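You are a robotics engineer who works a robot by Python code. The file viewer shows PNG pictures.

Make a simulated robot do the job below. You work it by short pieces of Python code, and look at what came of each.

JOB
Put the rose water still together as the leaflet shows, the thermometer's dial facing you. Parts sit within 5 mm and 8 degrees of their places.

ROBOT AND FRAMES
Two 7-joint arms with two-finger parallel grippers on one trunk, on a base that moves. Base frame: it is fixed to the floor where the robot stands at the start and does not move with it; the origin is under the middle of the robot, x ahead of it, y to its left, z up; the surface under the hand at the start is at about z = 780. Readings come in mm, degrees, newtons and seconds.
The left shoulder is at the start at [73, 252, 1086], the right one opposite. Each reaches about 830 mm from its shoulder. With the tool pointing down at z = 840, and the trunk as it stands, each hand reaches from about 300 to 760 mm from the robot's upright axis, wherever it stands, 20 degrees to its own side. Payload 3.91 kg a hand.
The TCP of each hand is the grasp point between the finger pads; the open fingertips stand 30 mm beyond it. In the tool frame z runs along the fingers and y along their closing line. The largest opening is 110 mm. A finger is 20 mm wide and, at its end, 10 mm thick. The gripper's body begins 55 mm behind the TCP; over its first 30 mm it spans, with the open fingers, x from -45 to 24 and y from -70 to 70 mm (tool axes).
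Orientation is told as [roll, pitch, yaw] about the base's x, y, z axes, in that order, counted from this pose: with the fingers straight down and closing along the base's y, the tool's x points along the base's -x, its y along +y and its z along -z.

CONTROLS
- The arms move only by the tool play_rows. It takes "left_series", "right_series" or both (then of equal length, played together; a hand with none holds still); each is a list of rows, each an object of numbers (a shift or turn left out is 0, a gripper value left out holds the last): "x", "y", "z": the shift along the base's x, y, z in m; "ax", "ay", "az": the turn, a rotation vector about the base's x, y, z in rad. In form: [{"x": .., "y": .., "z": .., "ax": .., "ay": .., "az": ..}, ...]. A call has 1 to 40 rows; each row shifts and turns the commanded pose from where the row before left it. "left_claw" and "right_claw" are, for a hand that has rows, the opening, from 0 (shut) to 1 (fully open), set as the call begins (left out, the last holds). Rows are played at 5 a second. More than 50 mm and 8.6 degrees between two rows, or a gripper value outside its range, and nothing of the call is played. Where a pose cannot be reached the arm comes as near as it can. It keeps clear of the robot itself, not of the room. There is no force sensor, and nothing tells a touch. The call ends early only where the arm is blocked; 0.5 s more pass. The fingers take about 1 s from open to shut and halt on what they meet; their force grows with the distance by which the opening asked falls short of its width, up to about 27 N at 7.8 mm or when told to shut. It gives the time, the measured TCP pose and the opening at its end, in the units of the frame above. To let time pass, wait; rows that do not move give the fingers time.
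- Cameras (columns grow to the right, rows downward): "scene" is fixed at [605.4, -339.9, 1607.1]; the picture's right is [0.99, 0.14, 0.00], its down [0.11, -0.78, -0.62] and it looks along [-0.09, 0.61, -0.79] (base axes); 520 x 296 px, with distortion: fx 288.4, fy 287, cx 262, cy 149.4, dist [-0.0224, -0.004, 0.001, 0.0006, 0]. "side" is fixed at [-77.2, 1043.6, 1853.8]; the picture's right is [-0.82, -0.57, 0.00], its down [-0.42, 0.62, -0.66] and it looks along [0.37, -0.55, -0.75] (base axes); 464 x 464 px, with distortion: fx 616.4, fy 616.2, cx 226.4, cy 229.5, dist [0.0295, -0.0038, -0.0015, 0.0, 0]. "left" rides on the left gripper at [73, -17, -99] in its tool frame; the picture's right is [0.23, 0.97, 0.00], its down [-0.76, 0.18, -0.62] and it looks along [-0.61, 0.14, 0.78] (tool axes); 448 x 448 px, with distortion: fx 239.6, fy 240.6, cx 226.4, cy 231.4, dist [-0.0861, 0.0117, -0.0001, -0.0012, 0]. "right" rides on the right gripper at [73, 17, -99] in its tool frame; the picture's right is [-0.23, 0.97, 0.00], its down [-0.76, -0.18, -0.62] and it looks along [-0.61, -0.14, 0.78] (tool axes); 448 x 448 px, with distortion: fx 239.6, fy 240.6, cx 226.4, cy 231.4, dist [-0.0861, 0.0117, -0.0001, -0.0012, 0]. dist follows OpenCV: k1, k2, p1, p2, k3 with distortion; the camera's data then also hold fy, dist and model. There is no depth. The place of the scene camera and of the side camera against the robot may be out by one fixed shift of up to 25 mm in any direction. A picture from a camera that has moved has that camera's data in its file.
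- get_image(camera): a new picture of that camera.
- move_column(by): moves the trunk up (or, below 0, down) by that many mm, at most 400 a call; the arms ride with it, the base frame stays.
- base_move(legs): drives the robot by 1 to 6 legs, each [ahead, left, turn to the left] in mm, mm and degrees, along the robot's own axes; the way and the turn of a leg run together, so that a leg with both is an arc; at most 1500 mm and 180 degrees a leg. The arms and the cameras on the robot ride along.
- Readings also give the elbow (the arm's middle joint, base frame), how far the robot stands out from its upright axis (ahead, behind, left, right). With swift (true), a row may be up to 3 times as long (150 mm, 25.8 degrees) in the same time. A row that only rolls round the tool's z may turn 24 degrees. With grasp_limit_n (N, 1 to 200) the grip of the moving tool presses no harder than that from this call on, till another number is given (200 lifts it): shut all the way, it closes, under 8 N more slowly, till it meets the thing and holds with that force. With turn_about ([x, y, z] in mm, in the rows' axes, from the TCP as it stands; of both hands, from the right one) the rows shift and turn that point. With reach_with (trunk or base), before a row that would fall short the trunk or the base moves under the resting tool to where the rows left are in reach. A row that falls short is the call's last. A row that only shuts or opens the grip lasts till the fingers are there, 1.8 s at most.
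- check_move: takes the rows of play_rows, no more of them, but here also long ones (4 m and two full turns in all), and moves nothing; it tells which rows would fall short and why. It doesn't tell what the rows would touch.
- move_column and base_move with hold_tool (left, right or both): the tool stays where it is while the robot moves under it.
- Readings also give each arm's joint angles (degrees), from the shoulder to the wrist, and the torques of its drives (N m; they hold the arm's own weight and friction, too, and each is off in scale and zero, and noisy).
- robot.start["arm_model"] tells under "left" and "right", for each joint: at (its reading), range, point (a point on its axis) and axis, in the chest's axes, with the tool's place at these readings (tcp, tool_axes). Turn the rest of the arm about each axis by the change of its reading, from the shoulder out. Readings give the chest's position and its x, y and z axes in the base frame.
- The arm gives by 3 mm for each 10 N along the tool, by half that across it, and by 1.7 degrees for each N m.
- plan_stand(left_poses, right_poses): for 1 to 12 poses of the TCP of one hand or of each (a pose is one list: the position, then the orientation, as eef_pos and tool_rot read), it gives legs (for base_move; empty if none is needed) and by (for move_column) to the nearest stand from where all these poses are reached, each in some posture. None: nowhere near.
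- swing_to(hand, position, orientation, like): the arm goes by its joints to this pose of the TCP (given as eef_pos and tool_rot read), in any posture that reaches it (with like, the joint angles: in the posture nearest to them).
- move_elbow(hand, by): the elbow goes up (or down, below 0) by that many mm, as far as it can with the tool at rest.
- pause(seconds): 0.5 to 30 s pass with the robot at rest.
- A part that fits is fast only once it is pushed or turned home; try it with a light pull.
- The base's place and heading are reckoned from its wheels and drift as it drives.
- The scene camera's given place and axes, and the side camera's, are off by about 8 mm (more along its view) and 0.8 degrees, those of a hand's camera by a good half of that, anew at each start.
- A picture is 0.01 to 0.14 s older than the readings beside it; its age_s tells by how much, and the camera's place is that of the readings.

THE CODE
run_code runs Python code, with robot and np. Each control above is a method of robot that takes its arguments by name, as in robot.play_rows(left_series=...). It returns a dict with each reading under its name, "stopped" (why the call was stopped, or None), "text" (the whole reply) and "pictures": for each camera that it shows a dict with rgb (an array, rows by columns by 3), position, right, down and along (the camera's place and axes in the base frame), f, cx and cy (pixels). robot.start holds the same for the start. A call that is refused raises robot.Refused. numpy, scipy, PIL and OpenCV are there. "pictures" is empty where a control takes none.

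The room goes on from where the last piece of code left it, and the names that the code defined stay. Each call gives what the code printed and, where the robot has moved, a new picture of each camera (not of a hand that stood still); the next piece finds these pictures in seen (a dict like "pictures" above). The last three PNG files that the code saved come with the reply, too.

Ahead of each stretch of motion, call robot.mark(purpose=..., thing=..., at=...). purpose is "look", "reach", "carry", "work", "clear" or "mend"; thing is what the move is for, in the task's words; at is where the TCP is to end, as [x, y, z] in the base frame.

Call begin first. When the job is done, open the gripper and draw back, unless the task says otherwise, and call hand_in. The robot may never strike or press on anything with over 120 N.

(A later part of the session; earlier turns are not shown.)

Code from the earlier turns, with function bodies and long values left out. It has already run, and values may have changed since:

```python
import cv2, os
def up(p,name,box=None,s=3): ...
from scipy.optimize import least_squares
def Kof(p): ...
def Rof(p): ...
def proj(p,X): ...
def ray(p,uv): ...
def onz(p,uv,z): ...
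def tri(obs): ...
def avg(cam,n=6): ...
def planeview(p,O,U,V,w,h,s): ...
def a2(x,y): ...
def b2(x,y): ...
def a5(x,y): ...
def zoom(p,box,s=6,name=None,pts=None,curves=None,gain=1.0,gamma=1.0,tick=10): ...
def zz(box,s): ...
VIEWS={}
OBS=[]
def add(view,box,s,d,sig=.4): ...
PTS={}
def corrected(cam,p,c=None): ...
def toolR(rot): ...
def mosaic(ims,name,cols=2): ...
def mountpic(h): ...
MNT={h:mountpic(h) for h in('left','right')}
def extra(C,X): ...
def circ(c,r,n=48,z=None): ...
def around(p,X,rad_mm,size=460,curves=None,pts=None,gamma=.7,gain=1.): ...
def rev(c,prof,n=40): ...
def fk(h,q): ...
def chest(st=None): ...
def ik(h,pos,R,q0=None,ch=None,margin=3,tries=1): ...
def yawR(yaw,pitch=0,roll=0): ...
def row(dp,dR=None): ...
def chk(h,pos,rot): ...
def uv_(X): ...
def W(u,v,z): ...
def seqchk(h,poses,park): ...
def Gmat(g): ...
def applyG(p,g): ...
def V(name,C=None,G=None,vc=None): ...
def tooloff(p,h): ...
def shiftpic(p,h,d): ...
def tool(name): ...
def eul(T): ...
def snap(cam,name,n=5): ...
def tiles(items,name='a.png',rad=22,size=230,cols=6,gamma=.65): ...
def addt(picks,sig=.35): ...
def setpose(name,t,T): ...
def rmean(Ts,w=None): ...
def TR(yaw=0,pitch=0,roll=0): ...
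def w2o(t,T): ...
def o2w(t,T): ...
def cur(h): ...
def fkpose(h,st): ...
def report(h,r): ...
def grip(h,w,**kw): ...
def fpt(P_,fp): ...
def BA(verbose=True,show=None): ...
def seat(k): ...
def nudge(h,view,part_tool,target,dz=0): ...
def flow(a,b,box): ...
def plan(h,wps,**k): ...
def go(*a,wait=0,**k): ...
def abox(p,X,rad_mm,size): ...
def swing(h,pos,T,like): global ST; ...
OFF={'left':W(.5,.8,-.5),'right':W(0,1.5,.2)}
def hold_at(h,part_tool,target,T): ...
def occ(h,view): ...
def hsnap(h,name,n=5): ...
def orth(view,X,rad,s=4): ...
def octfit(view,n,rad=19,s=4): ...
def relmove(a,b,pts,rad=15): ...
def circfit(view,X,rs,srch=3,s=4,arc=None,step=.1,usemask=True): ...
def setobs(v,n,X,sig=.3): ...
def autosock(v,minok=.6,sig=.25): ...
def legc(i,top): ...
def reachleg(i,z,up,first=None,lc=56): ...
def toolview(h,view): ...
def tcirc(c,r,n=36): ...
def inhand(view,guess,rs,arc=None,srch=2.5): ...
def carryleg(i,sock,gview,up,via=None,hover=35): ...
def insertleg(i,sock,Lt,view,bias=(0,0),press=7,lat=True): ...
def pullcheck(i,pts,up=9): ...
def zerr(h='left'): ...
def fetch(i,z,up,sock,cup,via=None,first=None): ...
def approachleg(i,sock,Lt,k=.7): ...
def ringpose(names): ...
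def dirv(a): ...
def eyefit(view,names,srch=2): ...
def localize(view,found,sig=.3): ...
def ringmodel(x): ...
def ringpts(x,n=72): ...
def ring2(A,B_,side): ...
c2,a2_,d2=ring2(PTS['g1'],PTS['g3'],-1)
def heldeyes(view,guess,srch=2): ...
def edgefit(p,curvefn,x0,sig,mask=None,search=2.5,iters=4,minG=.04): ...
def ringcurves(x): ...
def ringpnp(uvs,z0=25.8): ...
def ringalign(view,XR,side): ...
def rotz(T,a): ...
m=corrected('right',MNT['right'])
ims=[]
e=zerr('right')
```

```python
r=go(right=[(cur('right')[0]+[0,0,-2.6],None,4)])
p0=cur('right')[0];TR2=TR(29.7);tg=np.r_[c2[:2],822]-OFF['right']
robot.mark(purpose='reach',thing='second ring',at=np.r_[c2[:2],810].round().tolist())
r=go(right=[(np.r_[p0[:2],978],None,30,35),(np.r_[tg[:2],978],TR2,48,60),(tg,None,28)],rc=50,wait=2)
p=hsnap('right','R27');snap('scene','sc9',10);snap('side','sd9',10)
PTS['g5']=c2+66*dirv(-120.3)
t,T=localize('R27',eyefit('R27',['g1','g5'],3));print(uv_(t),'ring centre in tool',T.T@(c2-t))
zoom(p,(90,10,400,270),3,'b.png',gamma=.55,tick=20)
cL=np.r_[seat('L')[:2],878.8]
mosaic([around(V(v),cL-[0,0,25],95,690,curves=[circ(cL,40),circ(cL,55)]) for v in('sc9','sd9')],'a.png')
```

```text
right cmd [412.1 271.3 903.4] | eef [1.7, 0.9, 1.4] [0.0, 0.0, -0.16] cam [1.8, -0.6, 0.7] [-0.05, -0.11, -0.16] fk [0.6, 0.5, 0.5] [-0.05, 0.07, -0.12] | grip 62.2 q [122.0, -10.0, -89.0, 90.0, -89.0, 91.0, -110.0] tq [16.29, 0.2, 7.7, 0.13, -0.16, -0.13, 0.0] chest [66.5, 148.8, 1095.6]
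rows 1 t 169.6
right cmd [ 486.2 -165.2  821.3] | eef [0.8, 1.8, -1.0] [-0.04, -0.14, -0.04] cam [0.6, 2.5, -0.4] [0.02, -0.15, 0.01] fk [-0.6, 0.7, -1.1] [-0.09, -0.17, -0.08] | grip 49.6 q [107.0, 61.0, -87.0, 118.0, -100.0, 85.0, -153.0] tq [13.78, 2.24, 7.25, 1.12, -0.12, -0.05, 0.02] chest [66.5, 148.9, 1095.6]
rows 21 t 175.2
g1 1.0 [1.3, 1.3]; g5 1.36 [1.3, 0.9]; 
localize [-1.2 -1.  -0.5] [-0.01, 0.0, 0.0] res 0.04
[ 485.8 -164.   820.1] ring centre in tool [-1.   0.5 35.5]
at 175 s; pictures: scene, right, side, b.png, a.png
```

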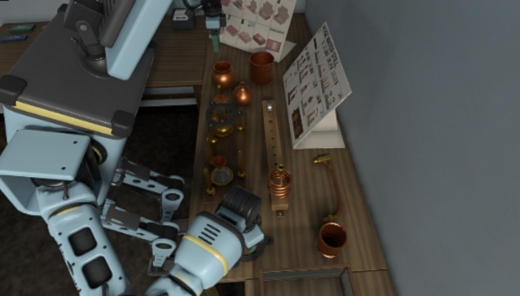

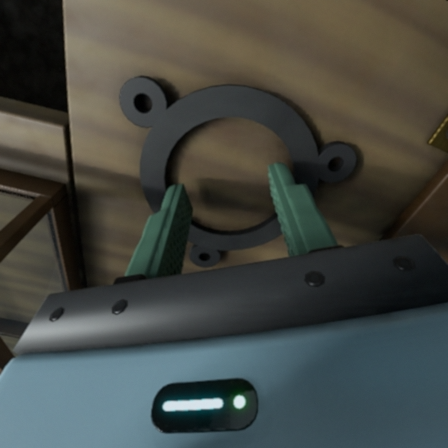

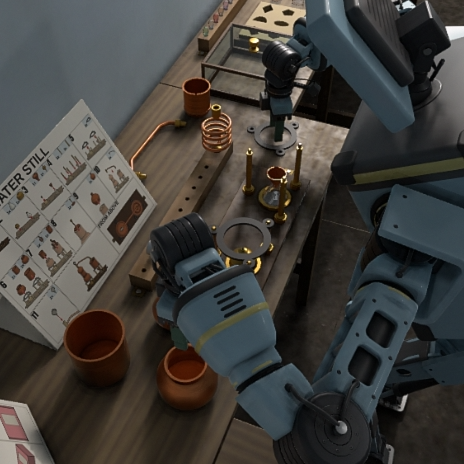

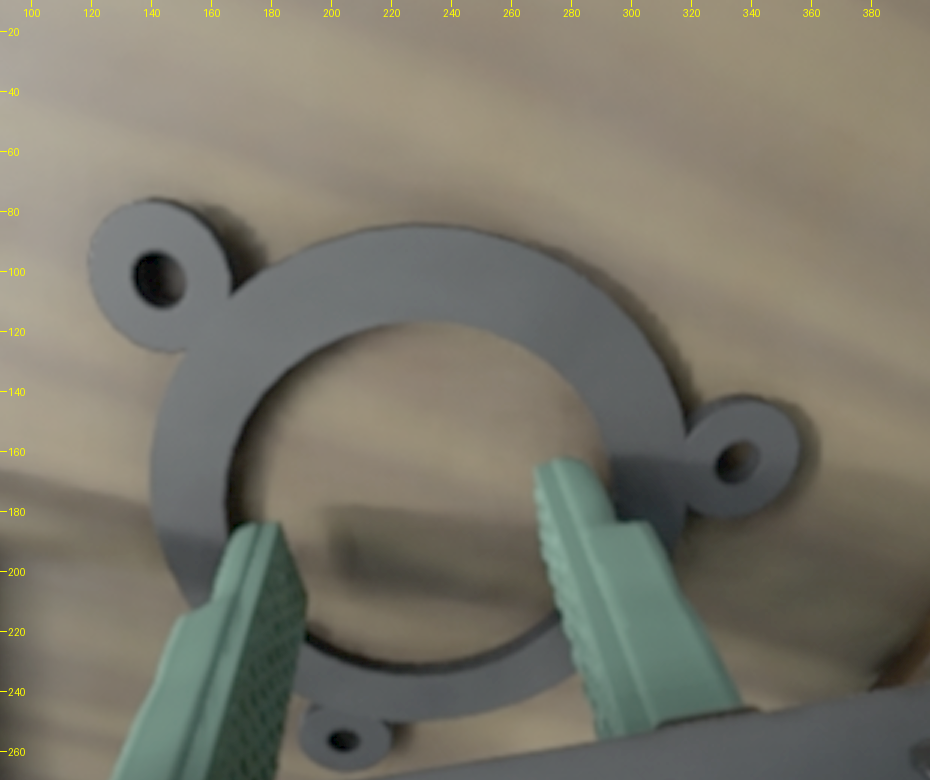

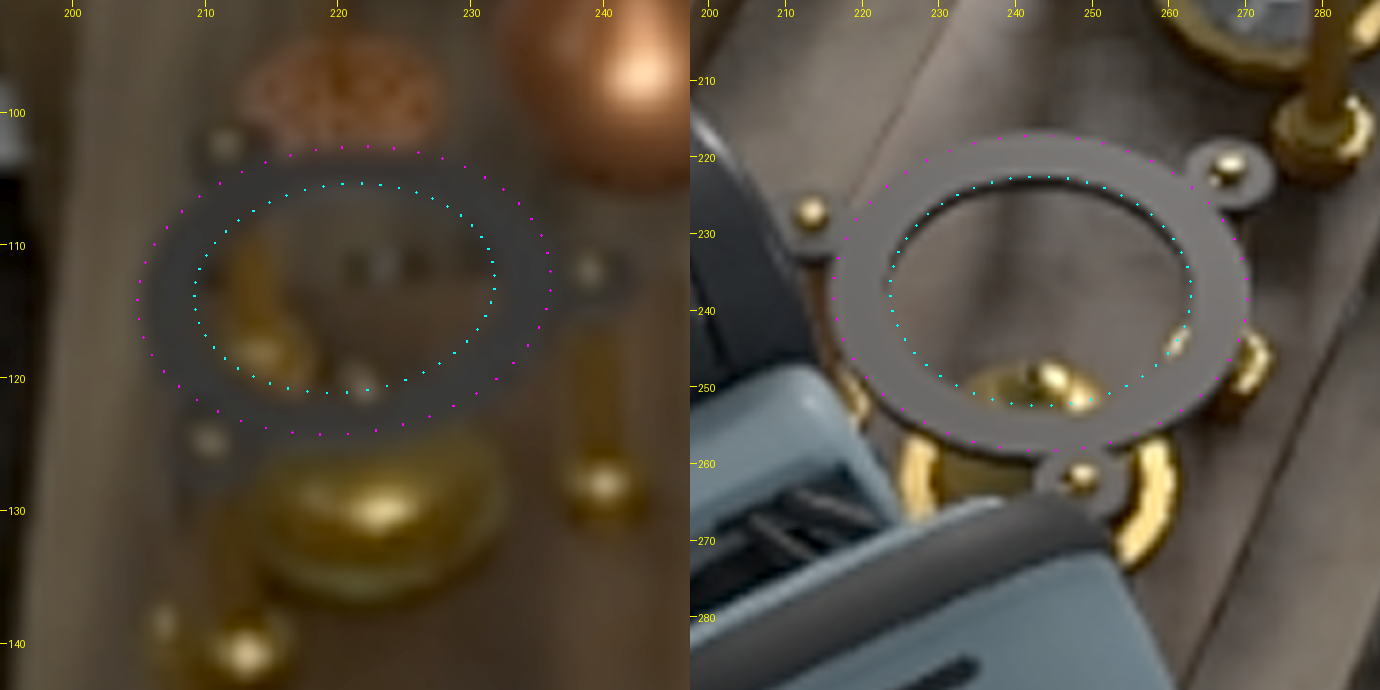

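```python
q=nudge('right','R27',[0,0,35.5],c2)
r=go(right=[(q+[0,0,-10.2],None,6)])
r=grip('right',72)
p=hsnap('right','R28',3)
c=seat('R');robot.mark(purpose='carry',thing='ring for the long legs',at=np.r_[c[:2],944].round().tolist())
if 60<r['right_grip_width']<64:
    p0=cur('right')[0];tg=np.r_[c[:2],970]-W(0,1.3,0)
    r=go(right=[(p0+[0,0,15],None,7,5),(np.r_[p0[:2],1000],None,25,40),(np.r_[tg[:2],1000],TR(30),32,12),(tg,None,12)])
    p=hsnap('right','R29');t,T=tool('R29')
    zoom(p,(60,0,448,280),3.6,'b.png',gamma=.55,tick=20,pts=proj(p,[PTS[k] for k in('tRl','tRb','tRr','sRl','sRb','sRr','scR','tLr')]))
    tiles([('R29',['sRr','sRb','sRl','scR','bFR','tLr','tLb','wick','rkR','kFR','funnel'])],size=230,cols=6,rad=20)
    mosaic([zoom(p,b,7.6,gamma=.5) for b in((105,72,165,132),(310,138,370,198),(172,225,232,285))],'c.png',3)
```

```text
correction [0.7 0.9 0. ]
right cmd [ 486.9 -164.2  811.1] | eef [0.3, 2.4, -0.6] [-0.04, -0.14, -0.04] cam [0.3, 1.7, -0.4] [-0.03, -0.11, -0.0] fk [0.3, 1.1, -1.2] [-0.06, -0.16, -0.02] | grip 49.6 q [106.0, 61.0, -88.0, 117.0, -101.0, 84.0, -153.0] tq [14.35, 1.92, 7.18, 1.03, -0.14, -0.05, -0.01] chest [66.6, 148.8, 1095.5]
rows 3 t 176.1
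right cmd [ 486.9 -164.2  811.1] | eef [0.3, 2.6, -0.6] [-0.04, -0.14, -0.04] cam [0.4, 1.9, -0.3] [-0.0, -0.12, -0.04] fk [0.3, 1.2, -1.1] [-0.06, -0.17, -0.02] | grip 62.7 q [106.0, 61.0, -88.0, 117.0, -101.0, 84.0, -153.0] tq [14.6, 2.25, 7.54, 0.8, -0.09, 0.11, -0.04] chest [66.5, 148.9, 1095.5]
rows 1 t 181.3
right cmd [412.1  60.9 970. ] | eef [-0.1, 0.8, -0.3] [-0.17, -0.1, 0.16] cam [-1.2, 1.2, 0.5] [-0.13, -0.07, 0.13] fk [-0.3, 0.7, -0.0] [-0.14, -0.14, 0.15] | grip 62.7 q [126.0, 26.0, -81.0, 123.0, -80.0, 97.0, -112.0] tq [16.61, 0.63, 7.25, -1.18, -0.15, -0.04, -0.07] chest [66.7, 148.9, 1095.3]
rows 20 t 187.0
at 189 s; pictures: scene, right, side, b.png, a.png, c.png
```

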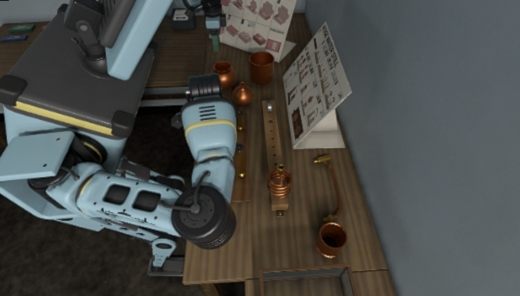

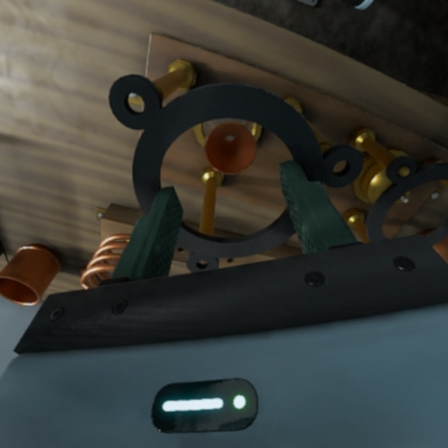

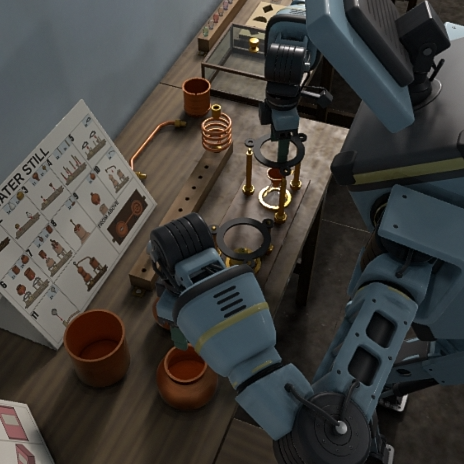

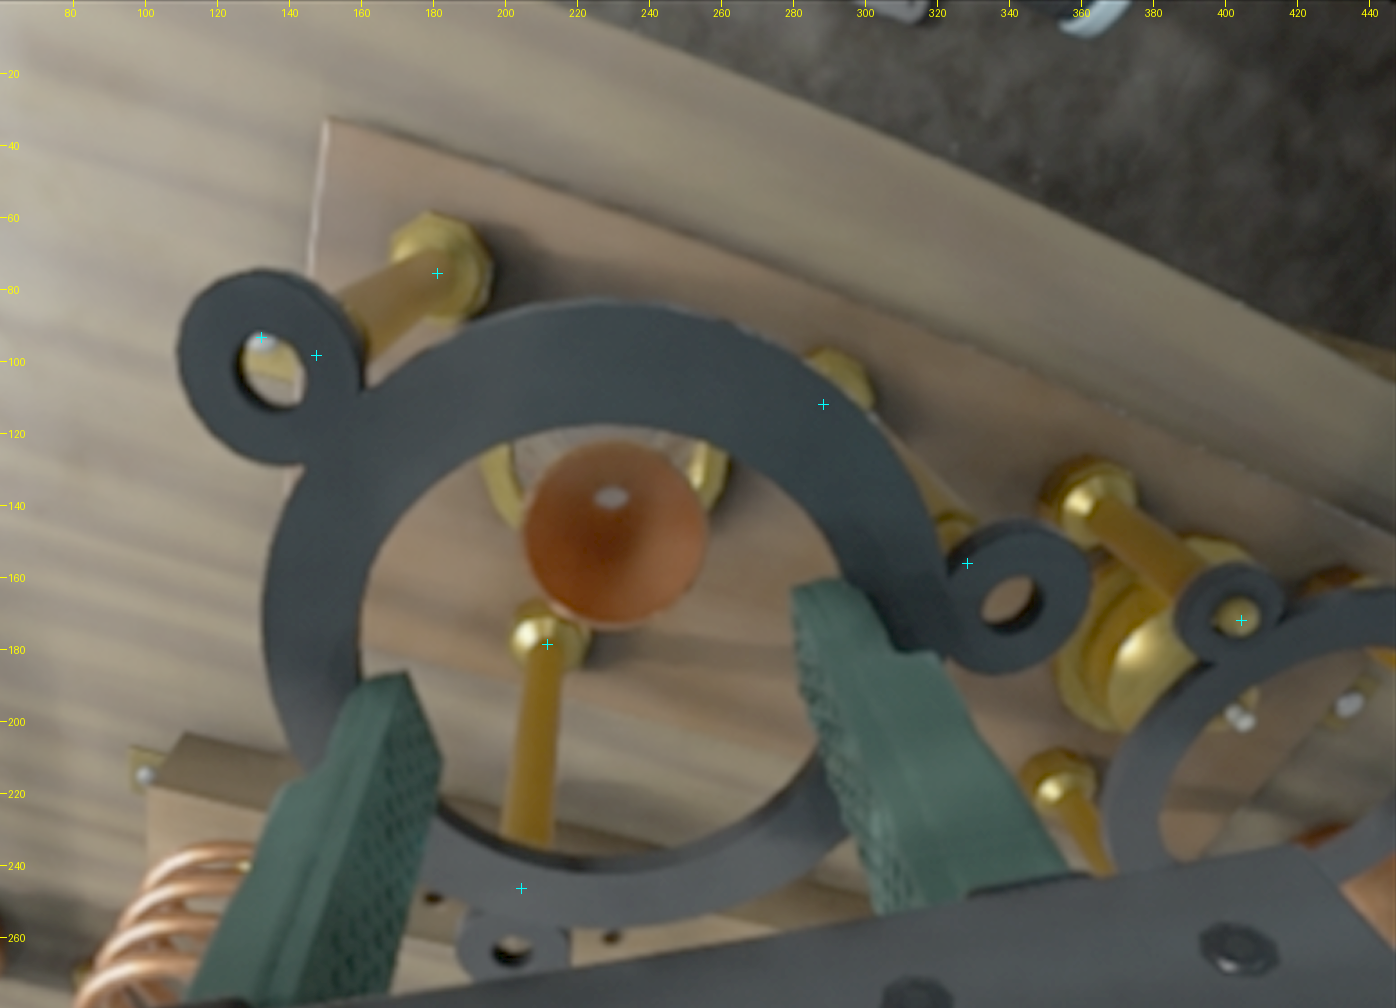

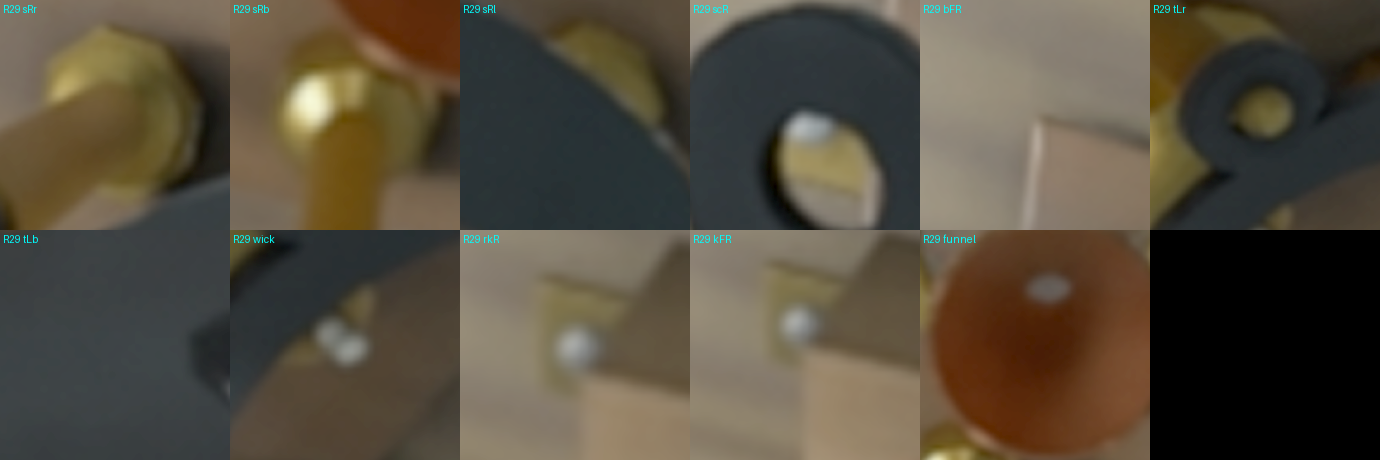

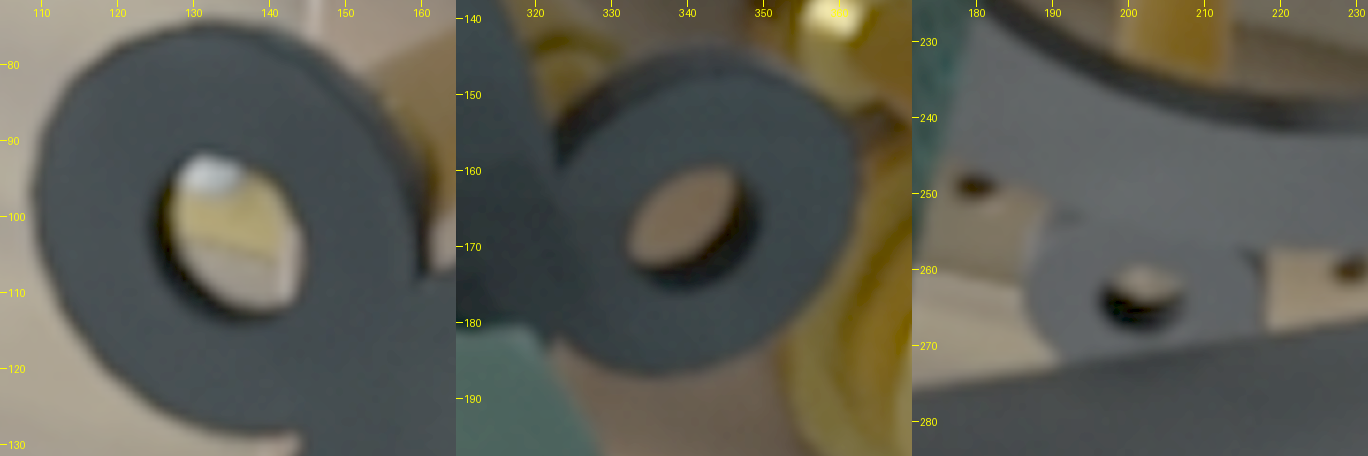

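```python
addt([(121,113,.5),(353,118,.6),(1037,119,.6),(1268,116,.4),(351,351),(578,347,.4),(803,349,.6)],sig=.3)
BA(show=['sRr','sRb','tLr'])
XR=ringpnp([zz((310,138),7.6)(238,227),zz((172,225),7.6)(229,296),zz((105,72),7.6)(226,237)],z0=26.)
d,ang,zr=ringalign('R29',XR,'R')
```

```text
left [-3.46  0.55 -0.19  0.16 -0.14  0.03] [0.21 0.47 0.67 0.08 0.06 0.05]
right [-1.3   3.28  1.94 -0.5   0.16  0.03] [0.21 0.47 0.67 0.08 0.06 0.05]
{1: [0.47, -3.06, -0.24]} finger [-0.28, 0.78, 0.07] res 0.495
rms 0.224 [('R1', 'bBL', [-1.2, 1.7]), ('R21', 'bFL', [0.9, -1.0])]
{'R21': [-0.09, -0.03, -0.12, 0.01, 0.01, 0.0], 'Lp2': [-0.75, -0.34, -0.46, -0.01, 0.03, 0.02], 'L15': [0.09, 0.1, 0.0, 0.0, -0.0, 0.0], 'R29': [0.36, 0.32, 0.04, 0.02, -0.03, 0.03]}
sRr [379.3   5.1 800.7] [0.6 0.6 0.8]; sRb [478.   62.2 800.6] [0.6 0.6 0.8]; tLr [379.1 214.5 882.5] [0.6 0.7 0.9]; 
ring [1.01, 0.0, 26.08, -0.09, 0.24, 0.04] [-0.17, 0.13, 0.31, 0.12, -0.07, -0.18]
eyes [[378.0165110480354, 118.60964284184708, 944.0], [477.1382735274401, 61.730769760741865, 943.9], [378.2866744878112, 4.253457999417961, 944.3]] shift [1.  0.6 0. ] turn -0.13
at 189 s; pictures: none, as the robot has not moved
```

```python
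c0,T0=cur('right');r=go(right=[(c0+d*.85+[0,0,-10],rotz(T0,ang),7,3),(c0+d*.85+[0,0,-(zr-918.6)-3],None,5)])
p=hsnap('right','R30');t,T=tool('R30');print(uv_(t),zerr('right'))
zoom(p,(90,60,380,280),4.6,'b.png',gamma=.5,tick=20,pts=proj(p,[PTS[k] for k in('tRl','tRb','tRr')]))
```

```text
right cmd [413.1  61.4 941.5] | eef [1.2, 2.0, 1.7] [-0.04, -0.14, 0.28] cam [1.1, 2.5, 4.6] [-0.0, -0.22, 0.21] fk [0.2, 2.2, 3.4] [-0.07, -0.09, 0.29] | grip 62.7 q [124.0, 26.0, -85.0, 124.0, -84.0, 94.0, -113.0] tq [13.57, -0.65, 5.23, -1.17, -0.19, -0.16, -0.03] chest [65.9, 150.1, 1097.7]
rows 6 t 192.4
[414.3  63.6 944.6] 3.116815066778372
at 194 s; pictures: scene, right, side, b.png
```

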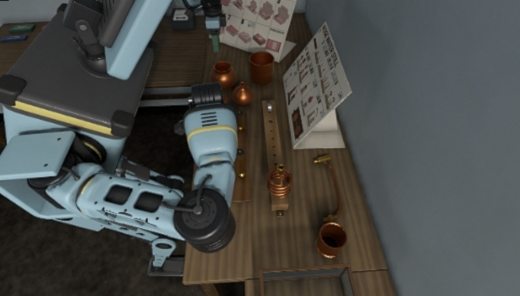

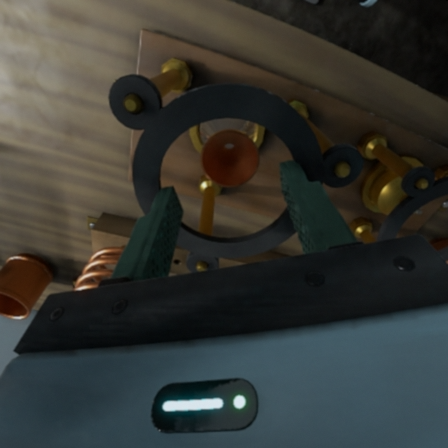

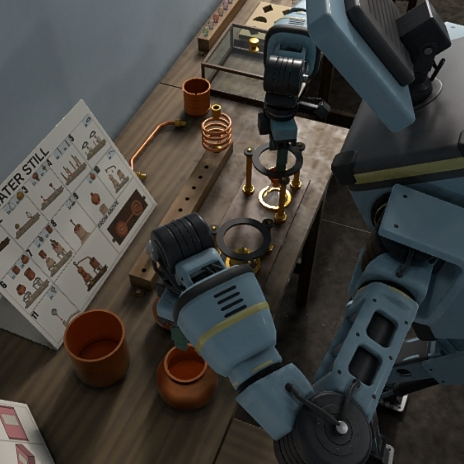

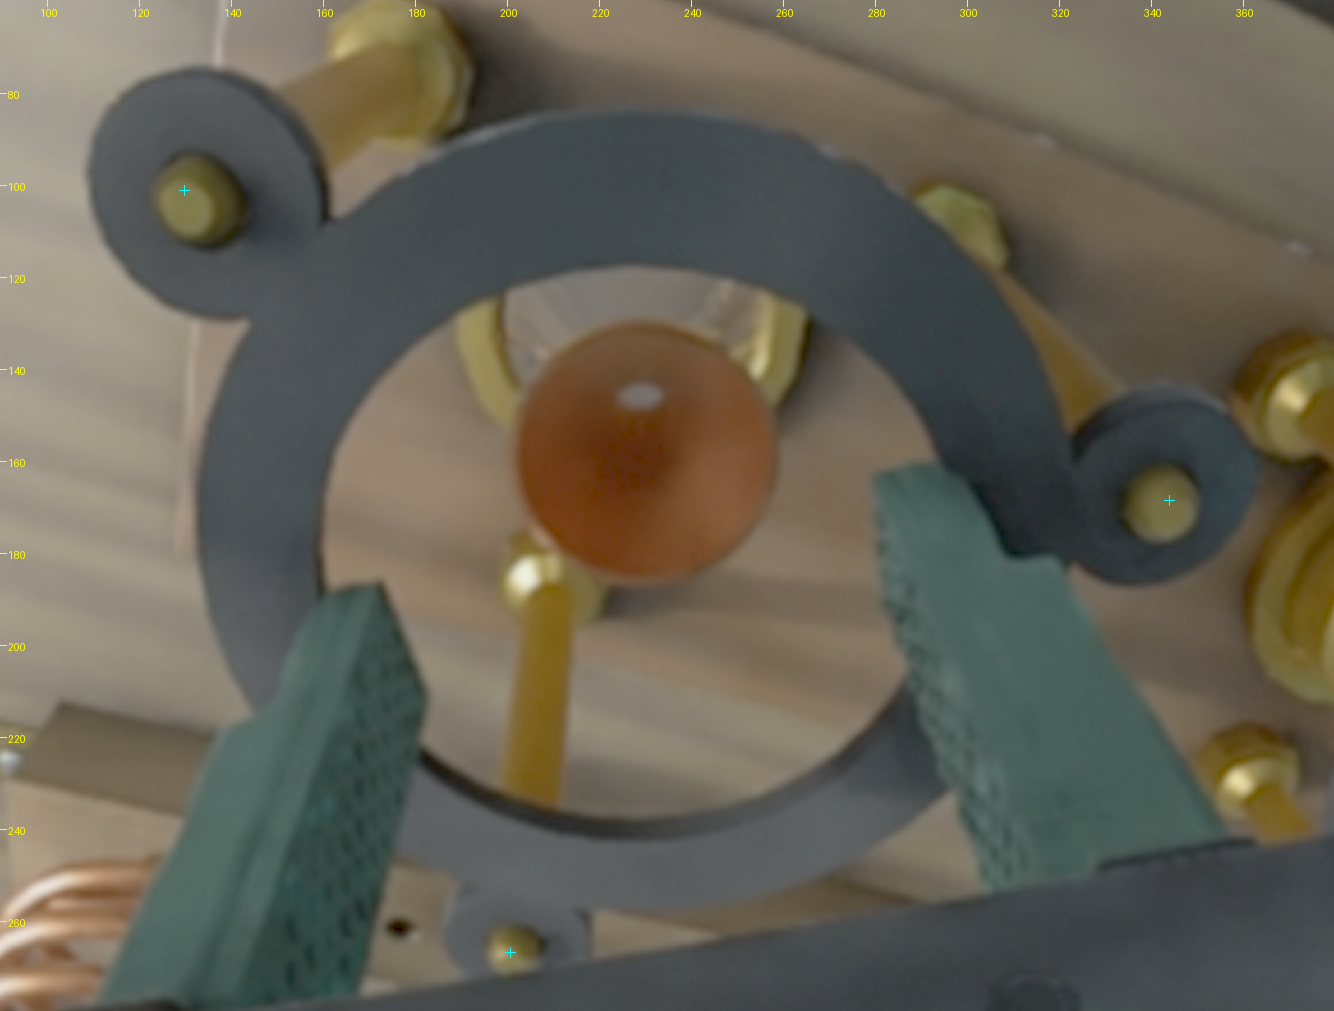

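```python
print(uv_(PTS['potT']),uv_(PTS['buckT']))
def fitrim(views,X0,r0,arcs=None,search=3):
    """level circle(s) seen in several pictures: centre and radii"""
    x=np.r_[X0,r0].astype(float);nR=len(r0)
    for it in range(4):
        D=[]
        for v in views:
            p=V(v);h=VIEWS[v][0];mask=occ(h,v) if h in('left','right') else None
            I=cv2.GaussianBlur(np.log(p['rgb'].astype(np.float32)+10),(0,0),.6)
            for k in range(nR):
                c=circ(x[:3],x[3+k],90);e=(c-x[:3])/x[3+k];dv=p['position']-c;dv/=np.linalg.norm(dv,axis=1,keepdims=True)
                use=(e*dv).sum(1)*(1 if k==0 else -1)<.12
                uv=proj(p,c);tg=np.roll(uv,-1,0)-np.roll(uv,1,0);n=np.c_[tg[:,1],-tg[:,0]];n/=np.linalg.norm(n,axis=1,keepdims=True)
                sr=search if it<2 else 1.2;off=np.arange(-sr,sr+.01,.1)
                f=lambda o:cv2.remap(I,*[(uv[:,j,None]+n[:,j,None]*o[None]).astype(np.float32) for j in(0,1)],cv2.INTER_CUBIC)
                G=np.linalg.norm(f(off+.5)-f(off-.5),axis=2);j=G.argmax(1);ok=use&(G.max(1)>.05)&(j>0)&(j<len(off)-1)&(uv.min(1)>3)&(uv[:,0]<I.shape[1]-4)&(uv[:,1]<I.shape[0]-4)
                if mask is not None: ii=np.clip(uv.round().astype(int),0,447);ok&=mask[ii[:,1],ii[:,0]]==0
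                D.append((p,k,ok,uv+n*off[j][:,None],n))
        res=lambda y:np.concatenate([(((proj(p,circ(y[:3],y[3+k],90))-T_)*n).sum(1))[ok]/.4 for p,k,ok,T_,n in D])
        s=least_squares(res,x,loss='cauchy');x=s.x
    print('rim',uv_(x[:3]),x[3:].round(1),'n',len(s.fun),'med',np.median(np.abs(s.fun)*.4).round(2));return x[:3],x[3:]
Pp,rp=fitrim(['L15','L1','L0','sd0'],PTS['potT'],[36,31])
Pb,rb=fitrim(['L2','L1','L0','sd0'],PTS['buckT'],[49,46])
ZT=778.7
mosaic([around(V(v),Pp-[0,0,40],80,460,curves=rev(Pp,[(rp[0],Pp[2]),(rp[1],Pp[2]),(52,ZT+38),(39,ZT),(rp[0],Pp[2]-12)],60)) for v in('L15','sd0','sc0')]+[around(V(v),Pb-[0,0,50],90,460,curves=rev(Pb,[(rb[0],Pb[2]),(rb[1],Pb[2]),(rb[0],ZT+6),(39,ZT)],60)) for v in('L2','sd0','sc0')],'a.png',3)
```

```text
[409.  568.9 867.8] [577.2 588.6 887.2]
rim [408.8 569.  867.7] [32.6 32.9] n 381 med 0.27
rim [577.7 587.9 889.2] [49.3 49.4] n 291 med 0.1
at 194 s; pictures: a.png
```

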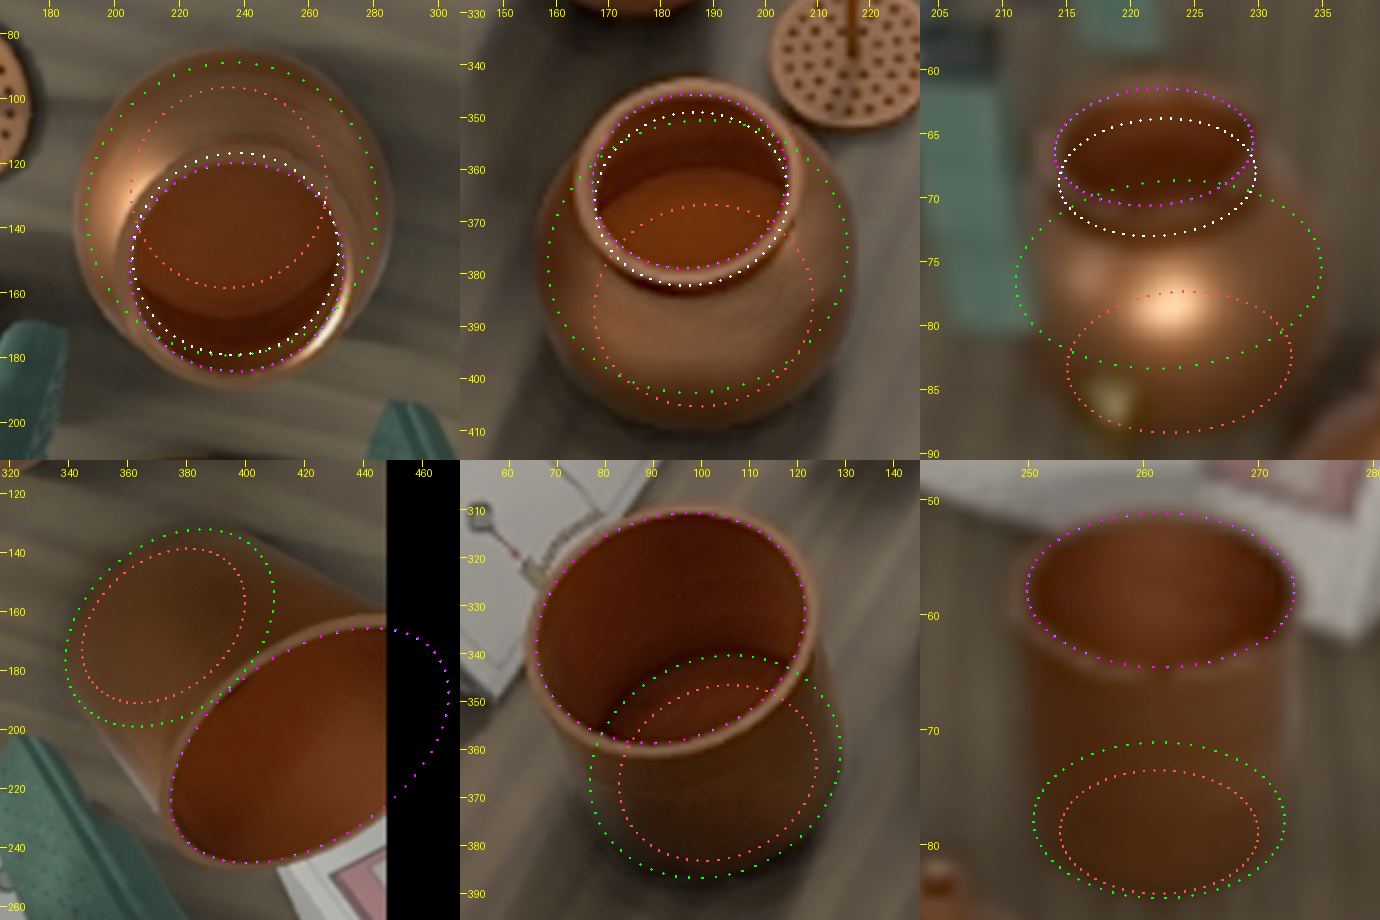

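```python
r=go(right=[(cur('right')[0]+[0,0,2.5],None,4)])
p0=cur('right')[0];OFF['left']=W(-.5,.3,-.5)
robot.mark(purpose='reach',thing='pot (right hand draws back)',at=np.r_[Pp[:2],888].round().tolist())
r=go(right=[(np.r_[p0[:2],1010],None,30,35),(W(540,-190,1040),TR(0),45)],rc=50,left=[(np.r_[Pp[:2],965]-OFF['left'],TR(0),25,15),(np.r_[Pp[:2],915]-OFF['left'],None,15)],lc=96,wait=2)
p=hsnap('left','L16');hsnap('right','R31');snap('scene','sc10',10);snap('side','sd10',10)
X,sc_,d=circfit('L16',Pp,[(32.7,0),(37.5,0)]);print(sc_,d)
mosaic([around(p,Pp-[0,0,20],75,690,curves=rev(X,[(32.7,X[2]),(37.5,X[2]),(37.5,X[2]-12),(56,ZT+42)],60))],'a.png',1)
zoom(V('R31'),(100,40,448,280),4,'b.png',gamma=.6,tick=20)
```

```text
right cmd [413.1  61.4 944. ] | eef [1.2, 2.0, -0.8] [-0.04, -0.14, 0.28] cam [1.1, 2.4, 2.1] [-0.0, -0.24, 0.24] fk [0.4, 2.4, 1.2] [0.02, -0.11, 0.2] | grip 62.7 q [124.0, 26.0, -84.0, 124.0, -84.0, 94.0, -113.0] tq [16.39, 0.0, 6.9, -0.78, -0.04, 0.07, 0.04] chest [66.1, 150.1, 1097.6]
rows 1 t 196.9
left cmd [409.3 568.7 915.5] | eef [-1.0, 0.0, -0.4] [-0.0, 0.1, -0.24] cam [-3.2, 0.3, -0.7] [-0.08, 0.01, -0.3] fk [-1.0, -1.1, 1.2] [-0.04, -0.11, -0.25] | grip 96.7 q [118.0, 92.0, -84.0, 126.0, 92.0, -93.0, 34.0] tq [5.9, 0.86, 7.5, -1.35, 0.01, -0.03, -0.01] chest [66.2, 148.7, 1098.9]
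right cmd [ 540. -190. 1040.] | eef [0.3, 1.5, 0.2] [0.1, 0.2, 0.26] cam [0.1, 0.8, 1.5] [0.06, 0.22, 0.18] fk [-0.2, 0.0, 0.8] [0.05, 0.38, 0.13] | grip 49.5 q [132.0, 55.0, -81.0, 100.0, -80.0, 107.0, -134.0] tq [16.53, -1.81, 7.42, -0.73, -0.15, 0.01, 0.02] chest [66.2, 148.7, 1098.9]
rows 14 t 201.1
0.88 [-1.3, 0.4]
at 201 s; pictures: scene, right, left, side, a.png, b.png
```

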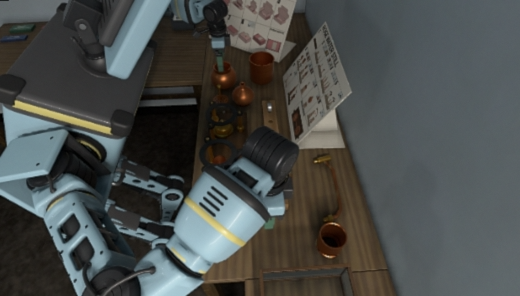

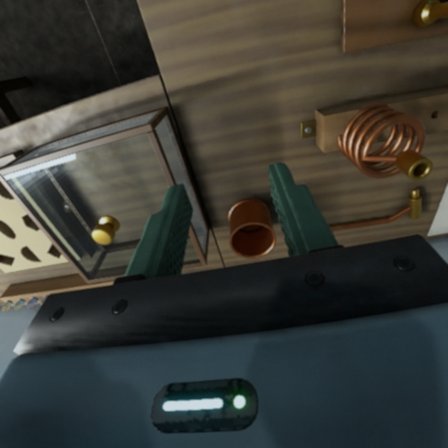

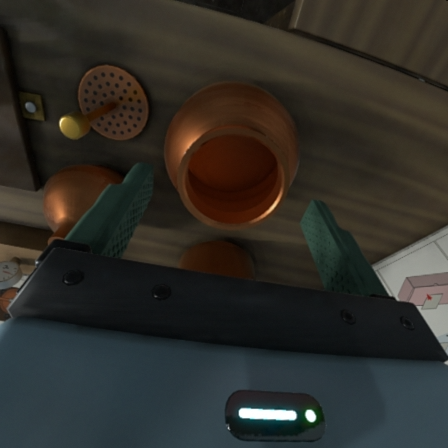

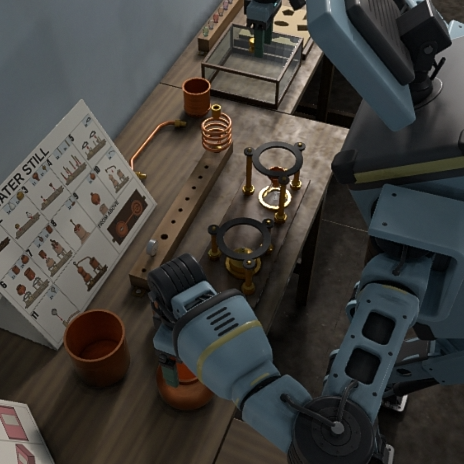

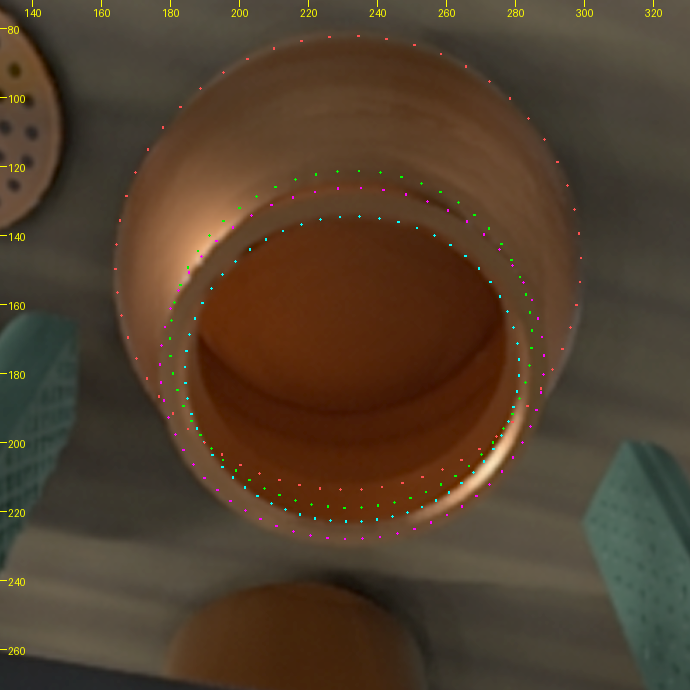

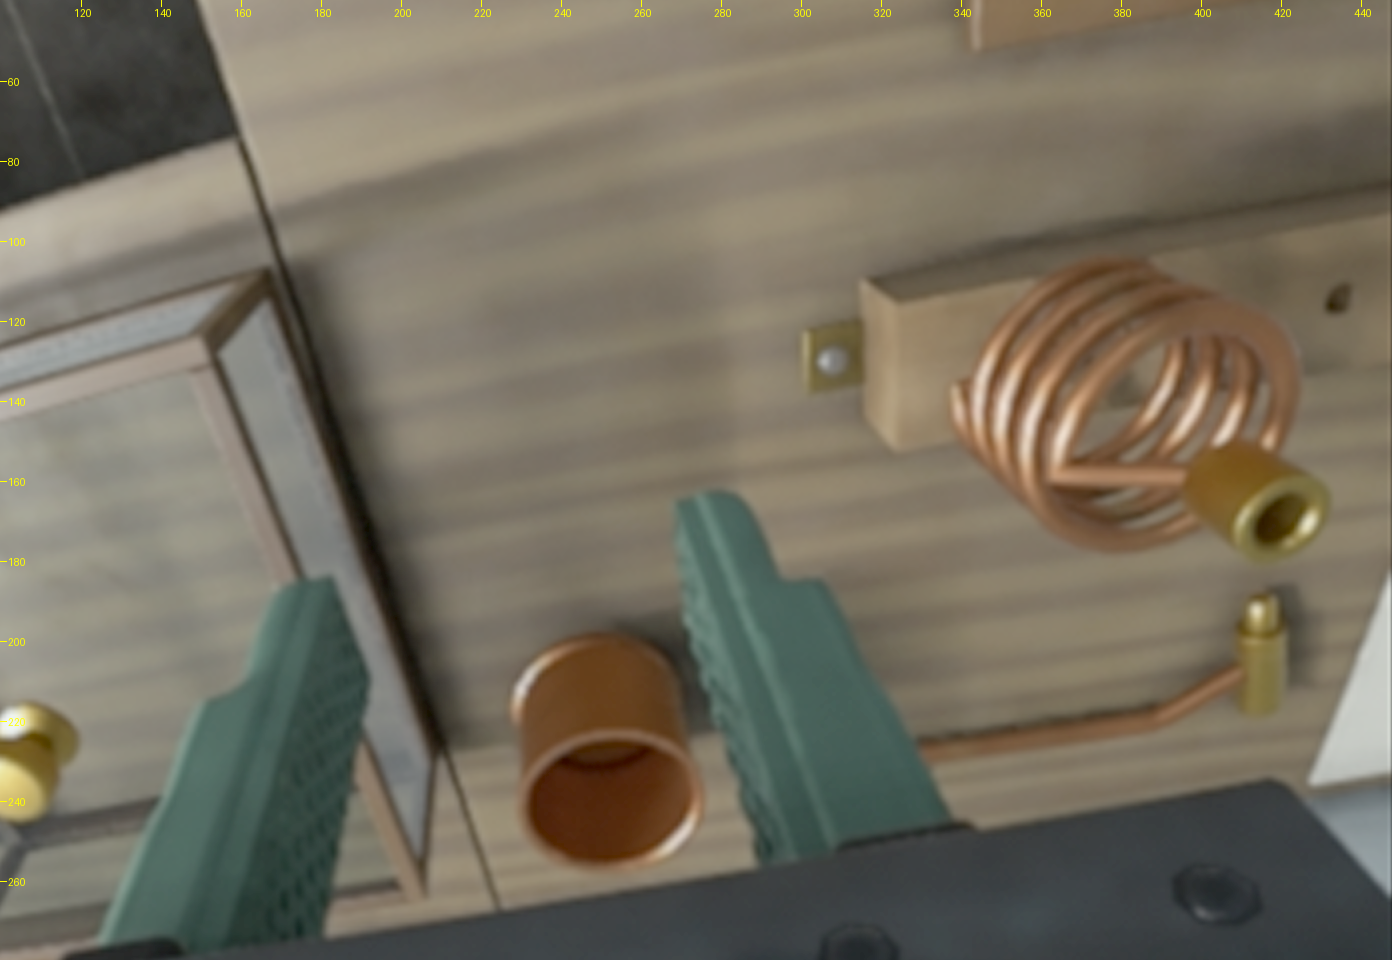

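```python
q=nudge('left','L16',[0,0,47],X);t,T=tool('L16')
r=go(left=[(q+[0,0,888-t[2]],None,12)])
r=grip('left',0)
p=hsnap('left','L17');t,T=tool('L17')
Pt,sc_=inhand('L17',T.T@(X-t),[(32.7,0),(37.5,0)]);print(Pt,sc_);Y=t+T@Pt
mosaic([around(p,Y-[0,0,20],75,690,curves=rev(Y,[(32.7,Y[2]),(37.5,Y[2]),(56,ZT+42)],60))],'a.png',1)
```

```text
correction [0.3 0.6 0. ]
left cmd [409.6 569.2 888.6] | eef [-1.2, -0.2, -0.4] [-0.0, 0.1, -0.24] cam [-1.1, -0.7, -1.8] [0.03, -0.06, -0.27] fk [-0.5, -0.7, 0.3] [-0.07, 0.1, -0.22] | grip 96.7 q [115.0, 92.0, -87.0, 125.0, 89.0, -88.0, 34.0] tq [5.56, 1.81, 7.54, -0.47, -0.05, 0.12, 0.09] chest [66.2, 148.8, 1098.9]
rows 4 t 202.2
left cmd [409.6 569.2 888.6] | eef [-1.2, -0.2, -0.4] [-0.0, 0.1, -0.24] cam [-1.1, -0.7, -1.8] [0.04, -0.07, -0.27] fk [-0.6, -0.7, 0.3] [-0.07, 0.1, -0.22] | grip 74.1 q [115.0, 92.0, -87.0, 125.0, 89.0, -88.0, 34.0] tq [5.67, 2.34, 7.16, -0.55, 0.03, 0.08, 0.04] chest [66.1, 148.8, 1098.9]
rows 1 t 203.3
[ 0.7 -0.3 19.8] 0.92
at 203 s; pictures: scene, left, side, a.png
```

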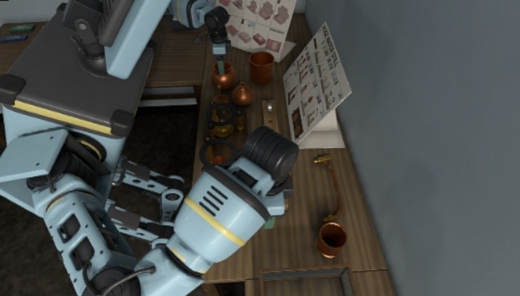

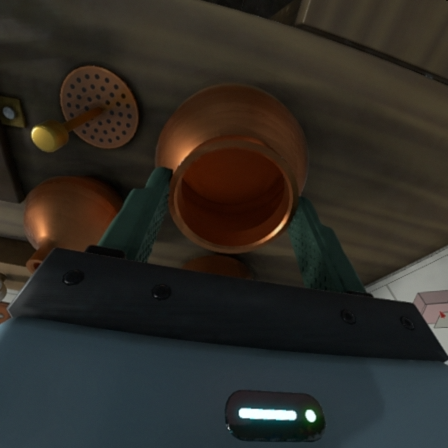

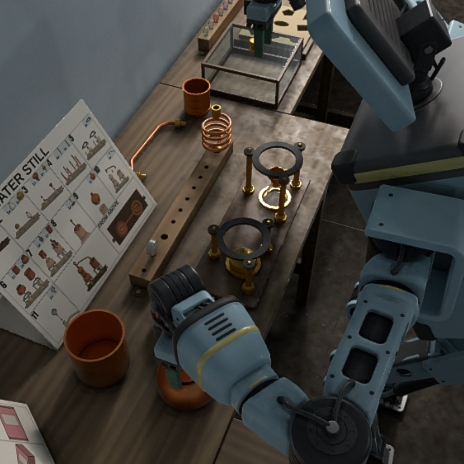

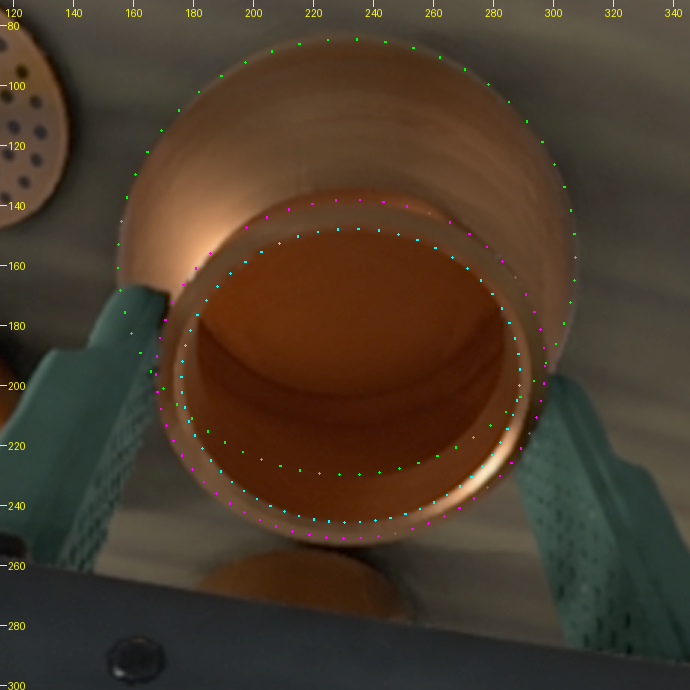

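```python
c=seat('L');p0=cur('left')[0];tg=hold_at('left',Pt,np.r_[c[:2],893+89],TR(0))
robot.mark(purpose='carry',thing='pot',at=np.r_[c[:2],982].round().tolist())
r=go(left=[(p0+[0,0,12],None,8,4),(np.r_[p0[:2],1030],None,28,45),(np.r_[tg[:2],1030],TR(0),35,12),(tg,None,12)])
if r:
    p=hsnap('left','L18');t,T=tool('L18');snap('side','sd11',10)
    P2,sc_=inhand('L18',Pt,[(32.7,0),(37.5,0)]);print(P2,sc_);Y=t+T@P2
    zoom(p,(40,0,400,280),3.6,'b.png',gamma=.55,tick=20,pts=proj(p,[PTS[k] for k in('tLl','tLb','tLr','sLl','sLb','sLr','scL','tRl','sieveK')]),curves=[proj(p,k) for k in rev(Y,[(32.7,Y[2]),(37.5,Y[2]),(56,Y[2]-47)],60)])
    mosaic([around(V('sd11'),Y-[0,0,70],100,690,curves=rev(Y,[(37.5,Y[2]),(39,Y[2]-89)],60)+[circ(cL,40)])],'a.png',1)
```

```text
left cmd [ 413.4  272.  1002.3] | eef [0.3, -0.2, 0.1] [-0.0, 0.2, -0.24] cam [-0.6, -0.0, -1.2] [-0.01, 0.09, -0.31] fk [-0.5, -0.1, 0.1] [-0.07, 0.01, -0.27] | grip 74.1 q [129.0, 41.0, -79.0, 128.0, 106.0, -99.0, 90.0] tq [12.14, 0.67, 7.78, -3.21, -0.08, 0.15, 0.0] chest [65.1, 149.5, 1100.3]
rows 18 t 207.3
[ 0.5 -0.4 19.8] 0.9
at 207 s; pictures: scene, left, side, b.png, a.png
```

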